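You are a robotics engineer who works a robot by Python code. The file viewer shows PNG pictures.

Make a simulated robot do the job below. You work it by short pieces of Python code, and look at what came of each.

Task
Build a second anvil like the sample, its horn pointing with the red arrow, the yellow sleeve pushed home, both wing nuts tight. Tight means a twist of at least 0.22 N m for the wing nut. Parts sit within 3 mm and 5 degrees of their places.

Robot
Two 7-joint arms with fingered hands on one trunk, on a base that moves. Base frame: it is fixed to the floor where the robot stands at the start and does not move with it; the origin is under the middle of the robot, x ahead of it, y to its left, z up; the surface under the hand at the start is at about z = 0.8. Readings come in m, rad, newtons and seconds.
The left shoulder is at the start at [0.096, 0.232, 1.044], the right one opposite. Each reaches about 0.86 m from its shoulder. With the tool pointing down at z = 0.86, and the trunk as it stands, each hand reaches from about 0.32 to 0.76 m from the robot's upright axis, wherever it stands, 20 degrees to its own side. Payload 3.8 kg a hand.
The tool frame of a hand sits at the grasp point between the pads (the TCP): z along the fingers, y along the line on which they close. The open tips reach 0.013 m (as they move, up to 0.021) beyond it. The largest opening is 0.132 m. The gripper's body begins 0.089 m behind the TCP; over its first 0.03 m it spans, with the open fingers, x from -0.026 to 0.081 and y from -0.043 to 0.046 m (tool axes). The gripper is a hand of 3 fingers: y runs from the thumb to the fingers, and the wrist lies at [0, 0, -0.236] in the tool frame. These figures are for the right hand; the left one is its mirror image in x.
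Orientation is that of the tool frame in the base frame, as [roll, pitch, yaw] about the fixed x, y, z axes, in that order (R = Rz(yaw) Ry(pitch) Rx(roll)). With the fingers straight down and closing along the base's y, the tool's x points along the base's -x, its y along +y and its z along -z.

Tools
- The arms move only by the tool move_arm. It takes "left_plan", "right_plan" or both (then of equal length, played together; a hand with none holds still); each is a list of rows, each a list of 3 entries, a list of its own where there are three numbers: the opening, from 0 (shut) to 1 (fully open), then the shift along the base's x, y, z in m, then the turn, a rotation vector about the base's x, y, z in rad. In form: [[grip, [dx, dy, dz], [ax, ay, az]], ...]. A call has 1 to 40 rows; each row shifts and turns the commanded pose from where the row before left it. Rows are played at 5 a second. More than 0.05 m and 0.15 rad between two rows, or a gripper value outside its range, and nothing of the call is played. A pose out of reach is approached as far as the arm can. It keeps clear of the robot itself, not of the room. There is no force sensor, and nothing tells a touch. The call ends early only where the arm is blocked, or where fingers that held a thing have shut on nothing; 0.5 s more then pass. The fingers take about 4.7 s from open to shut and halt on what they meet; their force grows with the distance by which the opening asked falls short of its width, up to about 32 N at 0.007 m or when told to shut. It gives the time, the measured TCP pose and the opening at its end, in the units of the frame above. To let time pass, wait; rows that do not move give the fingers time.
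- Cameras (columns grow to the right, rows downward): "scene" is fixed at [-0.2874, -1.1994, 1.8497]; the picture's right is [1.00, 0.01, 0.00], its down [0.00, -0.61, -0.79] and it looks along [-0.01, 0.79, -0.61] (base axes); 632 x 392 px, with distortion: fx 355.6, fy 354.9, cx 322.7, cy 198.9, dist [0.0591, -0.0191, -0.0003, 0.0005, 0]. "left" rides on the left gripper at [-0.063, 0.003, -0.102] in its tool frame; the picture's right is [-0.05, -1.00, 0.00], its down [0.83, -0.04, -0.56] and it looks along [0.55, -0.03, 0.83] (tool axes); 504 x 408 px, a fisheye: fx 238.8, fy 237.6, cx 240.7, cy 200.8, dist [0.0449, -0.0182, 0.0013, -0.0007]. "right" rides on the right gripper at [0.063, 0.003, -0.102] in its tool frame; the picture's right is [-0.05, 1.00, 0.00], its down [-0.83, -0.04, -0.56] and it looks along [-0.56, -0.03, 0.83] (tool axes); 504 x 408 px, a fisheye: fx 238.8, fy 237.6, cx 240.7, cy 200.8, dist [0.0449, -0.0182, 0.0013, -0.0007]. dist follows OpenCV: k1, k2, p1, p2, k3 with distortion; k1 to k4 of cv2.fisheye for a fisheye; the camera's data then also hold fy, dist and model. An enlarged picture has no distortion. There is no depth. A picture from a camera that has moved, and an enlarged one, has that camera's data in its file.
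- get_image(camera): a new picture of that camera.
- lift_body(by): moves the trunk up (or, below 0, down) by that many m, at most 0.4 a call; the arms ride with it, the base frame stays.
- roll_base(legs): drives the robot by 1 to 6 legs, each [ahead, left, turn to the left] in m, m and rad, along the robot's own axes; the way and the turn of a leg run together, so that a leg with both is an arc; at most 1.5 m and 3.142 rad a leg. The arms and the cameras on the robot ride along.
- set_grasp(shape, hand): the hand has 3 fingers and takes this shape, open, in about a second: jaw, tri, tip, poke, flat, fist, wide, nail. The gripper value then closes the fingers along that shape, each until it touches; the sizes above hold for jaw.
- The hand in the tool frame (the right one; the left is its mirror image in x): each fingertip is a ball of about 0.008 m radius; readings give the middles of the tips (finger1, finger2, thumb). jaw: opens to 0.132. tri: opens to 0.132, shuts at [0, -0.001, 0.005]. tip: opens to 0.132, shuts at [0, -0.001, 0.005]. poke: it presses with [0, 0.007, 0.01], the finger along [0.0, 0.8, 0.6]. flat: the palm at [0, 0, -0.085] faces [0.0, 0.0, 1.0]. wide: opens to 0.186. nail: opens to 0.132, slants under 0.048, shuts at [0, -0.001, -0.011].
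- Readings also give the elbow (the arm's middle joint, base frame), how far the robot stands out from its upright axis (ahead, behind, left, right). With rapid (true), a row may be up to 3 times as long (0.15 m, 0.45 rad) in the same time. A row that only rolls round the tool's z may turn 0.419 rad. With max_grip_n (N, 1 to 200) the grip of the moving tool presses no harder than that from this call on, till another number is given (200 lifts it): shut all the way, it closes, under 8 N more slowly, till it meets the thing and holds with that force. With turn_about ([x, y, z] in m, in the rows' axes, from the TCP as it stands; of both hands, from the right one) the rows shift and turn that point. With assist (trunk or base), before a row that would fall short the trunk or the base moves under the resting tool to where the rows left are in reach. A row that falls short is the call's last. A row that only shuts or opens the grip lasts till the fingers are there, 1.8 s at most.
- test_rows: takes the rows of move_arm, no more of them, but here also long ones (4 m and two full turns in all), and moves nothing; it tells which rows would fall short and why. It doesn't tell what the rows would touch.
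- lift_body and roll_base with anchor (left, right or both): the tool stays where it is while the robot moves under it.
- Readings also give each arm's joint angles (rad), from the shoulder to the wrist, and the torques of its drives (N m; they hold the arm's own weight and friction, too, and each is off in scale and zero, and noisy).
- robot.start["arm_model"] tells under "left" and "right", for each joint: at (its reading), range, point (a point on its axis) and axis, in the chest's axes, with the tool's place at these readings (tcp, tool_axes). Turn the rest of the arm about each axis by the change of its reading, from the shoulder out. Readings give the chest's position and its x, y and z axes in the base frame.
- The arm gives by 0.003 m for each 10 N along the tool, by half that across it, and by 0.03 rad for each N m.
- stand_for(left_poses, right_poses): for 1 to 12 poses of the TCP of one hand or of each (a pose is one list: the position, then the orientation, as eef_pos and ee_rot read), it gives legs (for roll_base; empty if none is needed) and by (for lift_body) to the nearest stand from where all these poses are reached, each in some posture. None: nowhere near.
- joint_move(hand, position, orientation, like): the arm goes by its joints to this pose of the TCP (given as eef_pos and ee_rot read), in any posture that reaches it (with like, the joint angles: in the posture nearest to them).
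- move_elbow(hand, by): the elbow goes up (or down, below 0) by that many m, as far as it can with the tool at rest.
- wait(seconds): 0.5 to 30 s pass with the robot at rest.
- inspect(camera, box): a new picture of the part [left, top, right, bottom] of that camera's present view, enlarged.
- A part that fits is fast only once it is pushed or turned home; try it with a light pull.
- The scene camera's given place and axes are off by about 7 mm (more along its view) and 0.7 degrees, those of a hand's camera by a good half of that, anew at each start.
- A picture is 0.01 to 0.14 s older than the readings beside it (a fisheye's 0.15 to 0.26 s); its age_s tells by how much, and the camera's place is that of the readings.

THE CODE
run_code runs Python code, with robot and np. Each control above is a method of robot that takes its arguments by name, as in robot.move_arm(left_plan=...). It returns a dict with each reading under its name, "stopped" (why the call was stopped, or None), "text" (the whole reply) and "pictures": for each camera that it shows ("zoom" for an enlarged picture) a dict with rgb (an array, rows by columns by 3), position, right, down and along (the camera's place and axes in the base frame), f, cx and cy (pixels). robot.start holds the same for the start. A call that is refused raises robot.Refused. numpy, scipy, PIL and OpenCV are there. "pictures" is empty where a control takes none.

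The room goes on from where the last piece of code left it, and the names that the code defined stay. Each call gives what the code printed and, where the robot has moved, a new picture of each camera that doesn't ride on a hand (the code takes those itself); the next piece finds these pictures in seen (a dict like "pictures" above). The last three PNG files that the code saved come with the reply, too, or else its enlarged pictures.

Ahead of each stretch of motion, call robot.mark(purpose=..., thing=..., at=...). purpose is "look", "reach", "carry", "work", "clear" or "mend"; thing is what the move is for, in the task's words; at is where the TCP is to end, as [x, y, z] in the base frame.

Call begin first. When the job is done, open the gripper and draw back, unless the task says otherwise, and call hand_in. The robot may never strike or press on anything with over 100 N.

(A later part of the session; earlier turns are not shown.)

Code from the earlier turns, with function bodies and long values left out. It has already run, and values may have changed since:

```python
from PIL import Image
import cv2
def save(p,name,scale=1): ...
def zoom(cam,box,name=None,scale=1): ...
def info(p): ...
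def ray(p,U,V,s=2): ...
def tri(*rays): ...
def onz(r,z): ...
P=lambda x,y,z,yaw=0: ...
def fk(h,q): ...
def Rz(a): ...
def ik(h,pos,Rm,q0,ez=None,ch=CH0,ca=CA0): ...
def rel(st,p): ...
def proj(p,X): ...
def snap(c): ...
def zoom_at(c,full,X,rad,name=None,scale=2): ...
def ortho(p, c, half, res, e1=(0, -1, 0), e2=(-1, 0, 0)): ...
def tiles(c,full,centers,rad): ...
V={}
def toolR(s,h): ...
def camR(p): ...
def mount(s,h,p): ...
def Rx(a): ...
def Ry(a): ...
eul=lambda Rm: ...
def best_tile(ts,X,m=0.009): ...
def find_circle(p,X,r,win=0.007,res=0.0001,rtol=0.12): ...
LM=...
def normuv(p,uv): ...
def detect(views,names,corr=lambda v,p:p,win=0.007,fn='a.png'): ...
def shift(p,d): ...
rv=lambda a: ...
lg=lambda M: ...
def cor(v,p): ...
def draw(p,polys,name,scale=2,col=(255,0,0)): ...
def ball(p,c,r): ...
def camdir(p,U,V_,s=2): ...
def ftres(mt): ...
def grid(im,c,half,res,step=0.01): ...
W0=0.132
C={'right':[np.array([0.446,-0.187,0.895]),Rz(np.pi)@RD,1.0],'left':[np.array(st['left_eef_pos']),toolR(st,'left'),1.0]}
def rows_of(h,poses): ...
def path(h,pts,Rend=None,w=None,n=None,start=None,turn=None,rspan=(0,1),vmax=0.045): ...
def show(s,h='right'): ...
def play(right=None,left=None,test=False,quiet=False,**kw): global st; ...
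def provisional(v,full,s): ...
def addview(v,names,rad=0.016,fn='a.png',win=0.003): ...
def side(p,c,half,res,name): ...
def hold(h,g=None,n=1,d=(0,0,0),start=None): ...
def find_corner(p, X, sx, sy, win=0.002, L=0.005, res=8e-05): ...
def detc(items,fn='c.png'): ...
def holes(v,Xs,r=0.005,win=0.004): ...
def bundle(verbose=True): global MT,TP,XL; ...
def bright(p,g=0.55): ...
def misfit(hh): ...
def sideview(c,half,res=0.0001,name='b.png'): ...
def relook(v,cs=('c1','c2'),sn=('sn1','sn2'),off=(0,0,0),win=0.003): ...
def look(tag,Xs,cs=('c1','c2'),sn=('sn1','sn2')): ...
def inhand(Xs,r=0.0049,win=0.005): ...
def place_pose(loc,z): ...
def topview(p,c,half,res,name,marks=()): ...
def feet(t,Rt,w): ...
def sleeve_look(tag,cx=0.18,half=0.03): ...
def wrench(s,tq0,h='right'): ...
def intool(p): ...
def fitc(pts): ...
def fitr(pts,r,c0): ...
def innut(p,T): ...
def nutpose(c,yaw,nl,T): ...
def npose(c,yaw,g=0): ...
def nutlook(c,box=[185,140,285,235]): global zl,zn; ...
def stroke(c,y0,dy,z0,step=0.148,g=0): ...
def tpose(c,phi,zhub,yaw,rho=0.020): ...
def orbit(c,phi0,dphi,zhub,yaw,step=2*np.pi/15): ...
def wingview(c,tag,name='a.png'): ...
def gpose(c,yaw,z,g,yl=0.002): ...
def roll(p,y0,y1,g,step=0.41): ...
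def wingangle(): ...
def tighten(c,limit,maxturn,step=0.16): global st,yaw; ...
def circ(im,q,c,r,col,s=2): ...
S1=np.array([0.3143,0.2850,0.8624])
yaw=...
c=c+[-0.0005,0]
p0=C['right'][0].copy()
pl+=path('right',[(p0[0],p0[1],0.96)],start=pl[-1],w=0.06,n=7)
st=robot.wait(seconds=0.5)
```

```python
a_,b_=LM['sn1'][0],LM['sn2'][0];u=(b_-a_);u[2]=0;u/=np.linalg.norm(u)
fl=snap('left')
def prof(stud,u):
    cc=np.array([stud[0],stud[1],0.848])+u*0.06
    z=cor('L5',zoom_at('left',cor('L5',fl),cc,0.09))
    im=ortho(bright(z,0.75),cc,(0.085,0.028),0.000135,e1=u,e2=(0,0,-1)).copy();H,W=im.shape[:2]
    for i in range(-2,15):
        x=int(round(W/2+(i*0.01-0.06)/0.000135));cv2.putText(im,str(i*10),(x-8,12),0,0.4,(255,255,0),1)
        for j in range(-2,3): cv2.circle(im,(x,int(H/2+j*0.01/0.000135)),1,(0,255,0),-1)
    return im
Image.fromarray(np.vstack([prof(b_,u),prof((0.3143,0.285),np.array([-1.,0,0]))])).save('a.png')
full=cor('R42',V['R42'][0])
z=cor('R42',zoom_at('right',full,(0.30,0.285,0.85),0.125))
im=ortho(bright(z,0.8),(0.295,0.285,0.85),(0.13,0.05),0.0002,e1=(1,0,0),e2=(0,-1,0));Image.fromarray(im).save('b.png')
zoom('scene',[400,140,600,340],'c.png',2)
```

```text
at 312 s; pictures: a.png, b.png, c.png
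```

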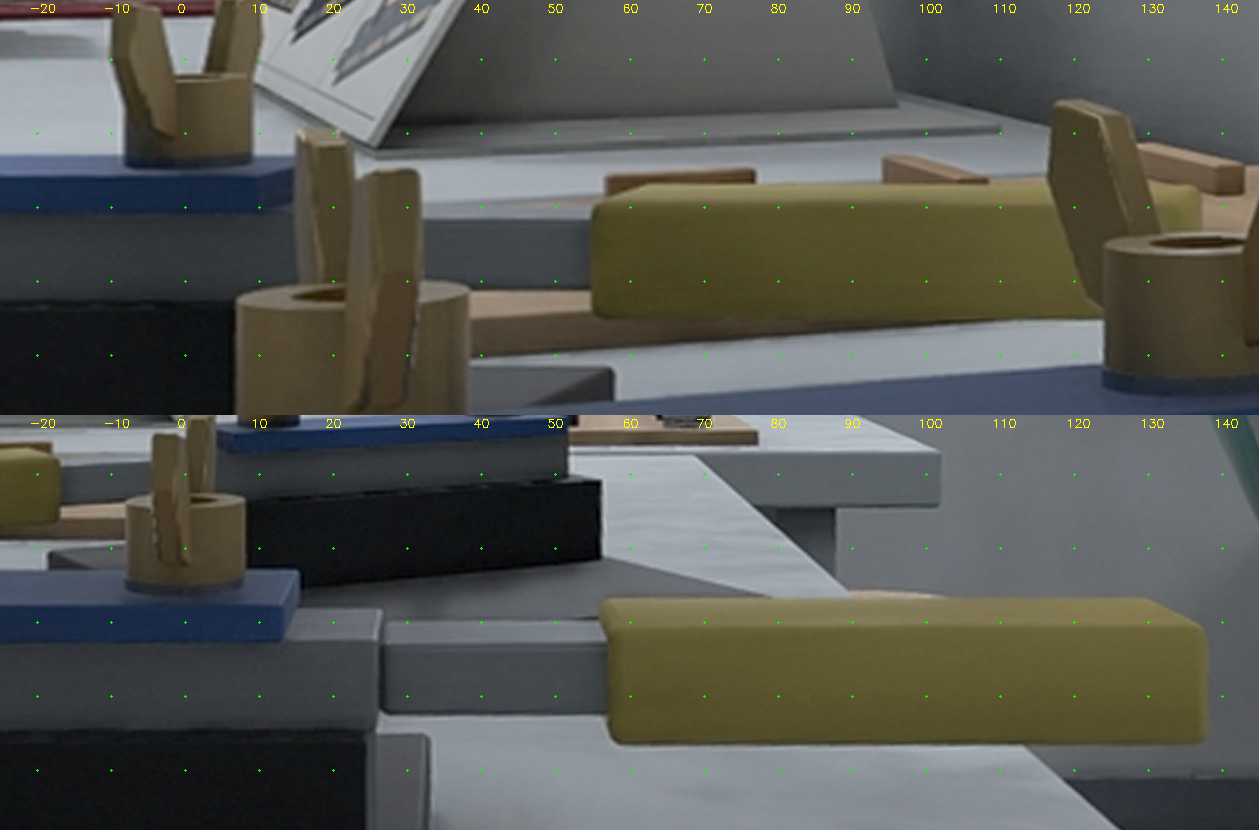

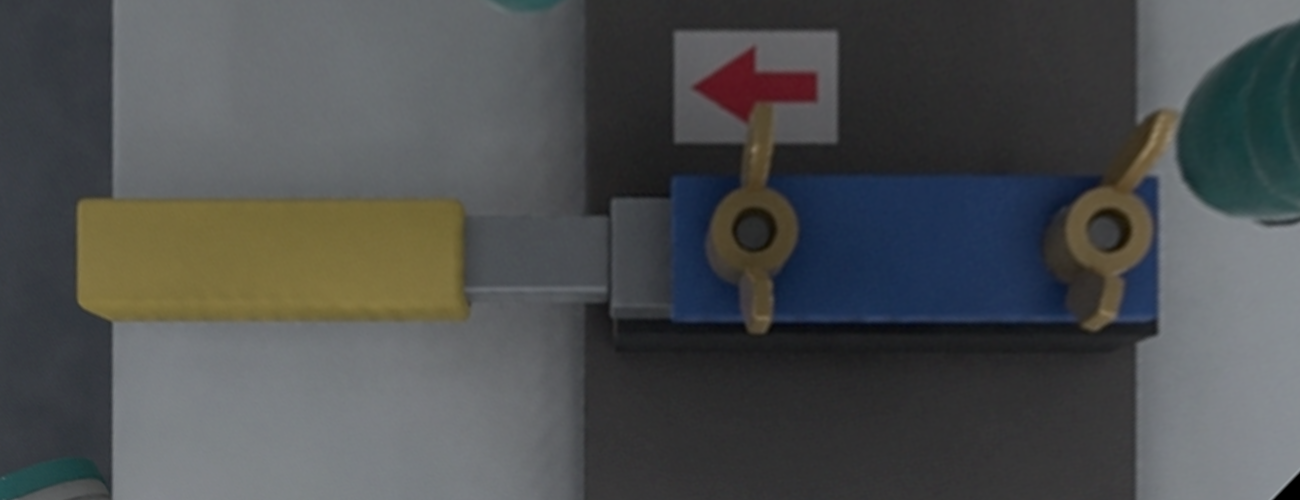

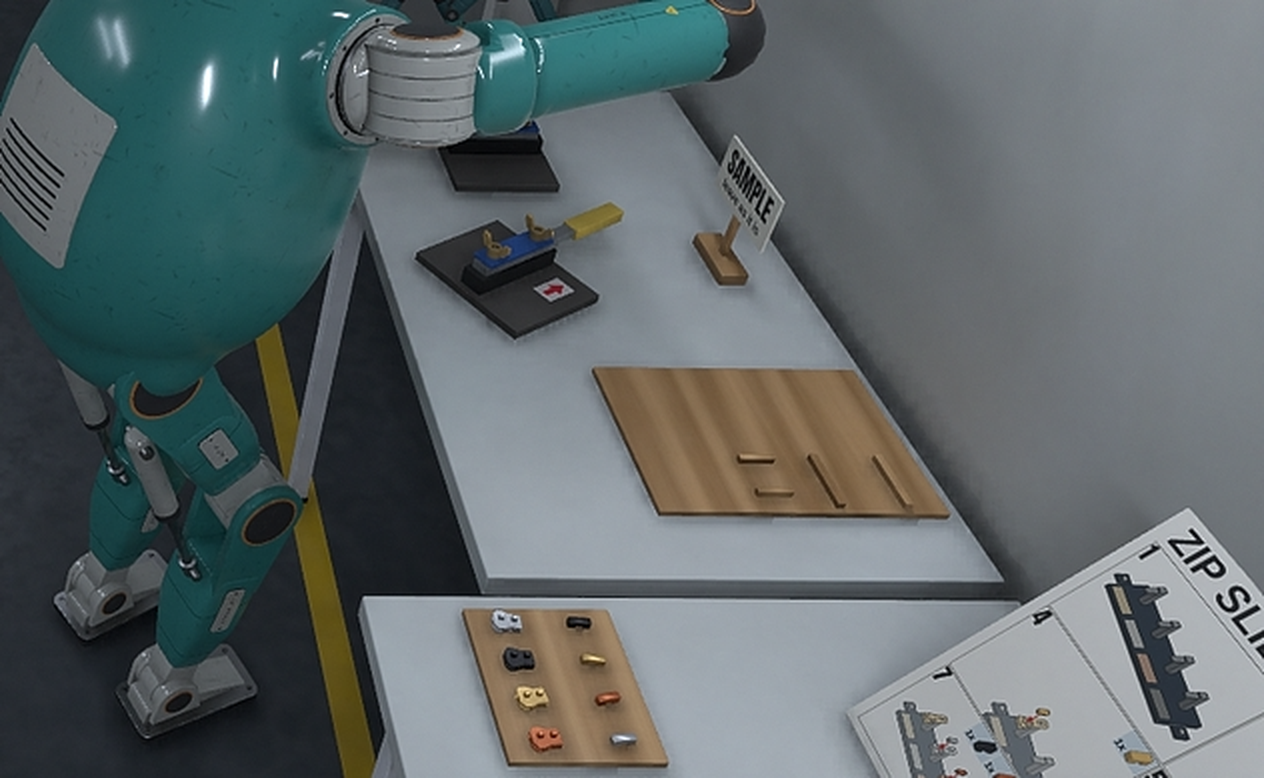

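```python
goal=(0.32,0.20,1.02)
pl=path('right',[goal],w=0.132,n=13)
if play(pl,test=True):
    robot.mark(purpose="clear",thing="finished anvil",at=list(goal))
    play(pl)
    st=robot.wait(seconds=0.5);show(st)
    save(snap('right'),'a.png',2)
    sideview((0.30,0.285,0.845),(0.135,0.05),0.00022,'b.png')
```

```text
every row is in reach
right fingertips at the last pose, as now bent (base frame): [[0.281, 0.205, 1.015], [0.291, 0.227, 1.015], [0.357, 0.185, 1.016]]
t 314.6 stopped None right pos [0.3211, 0.1993, 1.0203] err [ 0.0011 -0.0007  0.0003] rerr [ 0.0044 -0.0048  0.0033] w 0.1318
   tips [[0.012, 0.0733, 0.0059], [-0.0112, 0.0736, 0.0056], [0.0002, -0.0758, 0.0042]] q [1.89, 0.935, -1.058, 2.04, -1.323, 1.738, 2.454] tq [11.98, 5.76, 9.23, -0.46, 0.12, 0.02, -0.01] elb [0.4255, -0.0755, 1.1989]
    ["right joints allow a turn about the tool's z of: [0.524, -5.411]"]
t 315.1 stopped None right pos [0.321, 0.1993, 1.0204] err [ 0.001  -0.0007  0.0004] rerr [ 0.0044 -0.0048  0.0043] w 0.1318
   tips [[0.012, 0.0733, 0.0059], [-0.0112, 0.0736, 0.0056], [0.0002, -0.0758, 0.0042]] q [1.89, 0.935, -1.058, 2.04, -1.323, 1.738, 2.454] tq [11.92, 4.67, 9.02, -0.78, 0.01, -0.06, 0.01] elb [0.4255, -0.0755, 1.1989]
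at 315 s; pictures: scene, a.png, b.png
```

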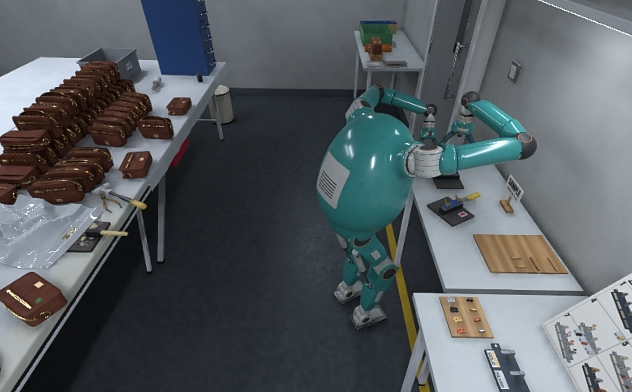

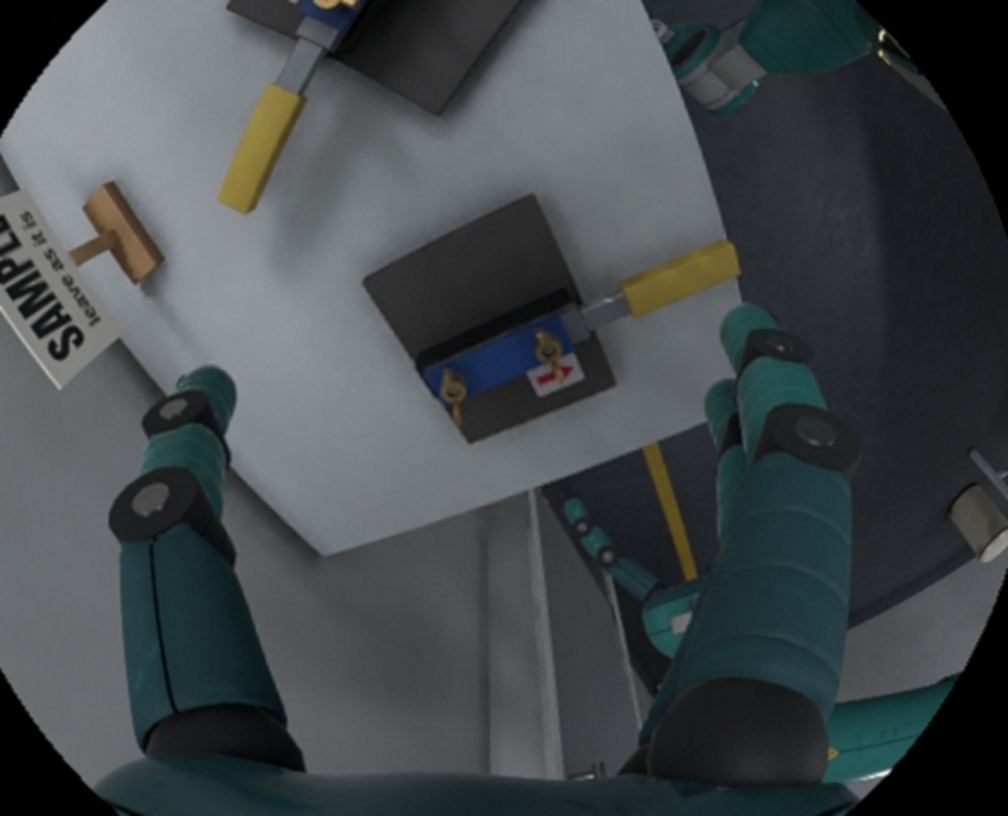

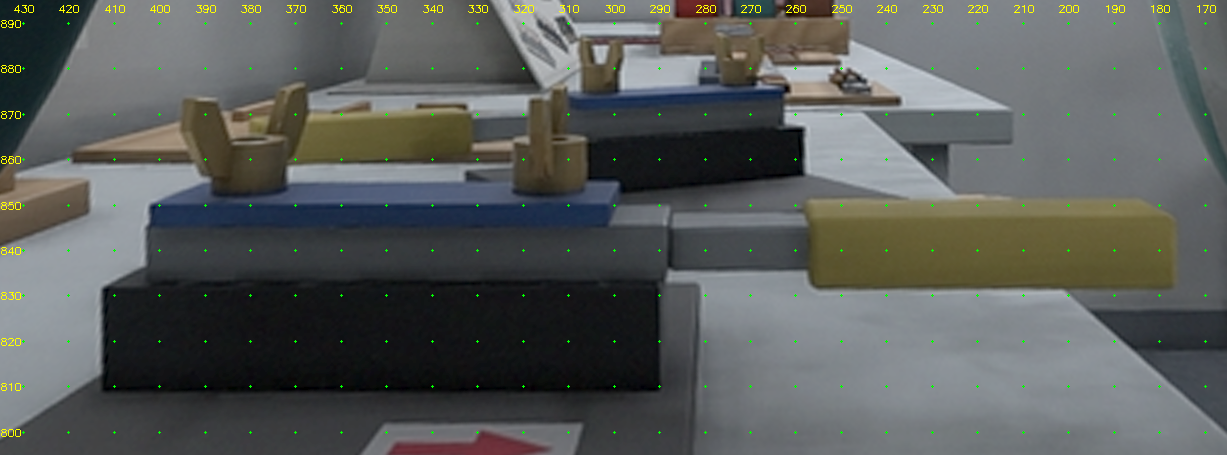

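Request:
hand_in()

```text
Handed in.
```

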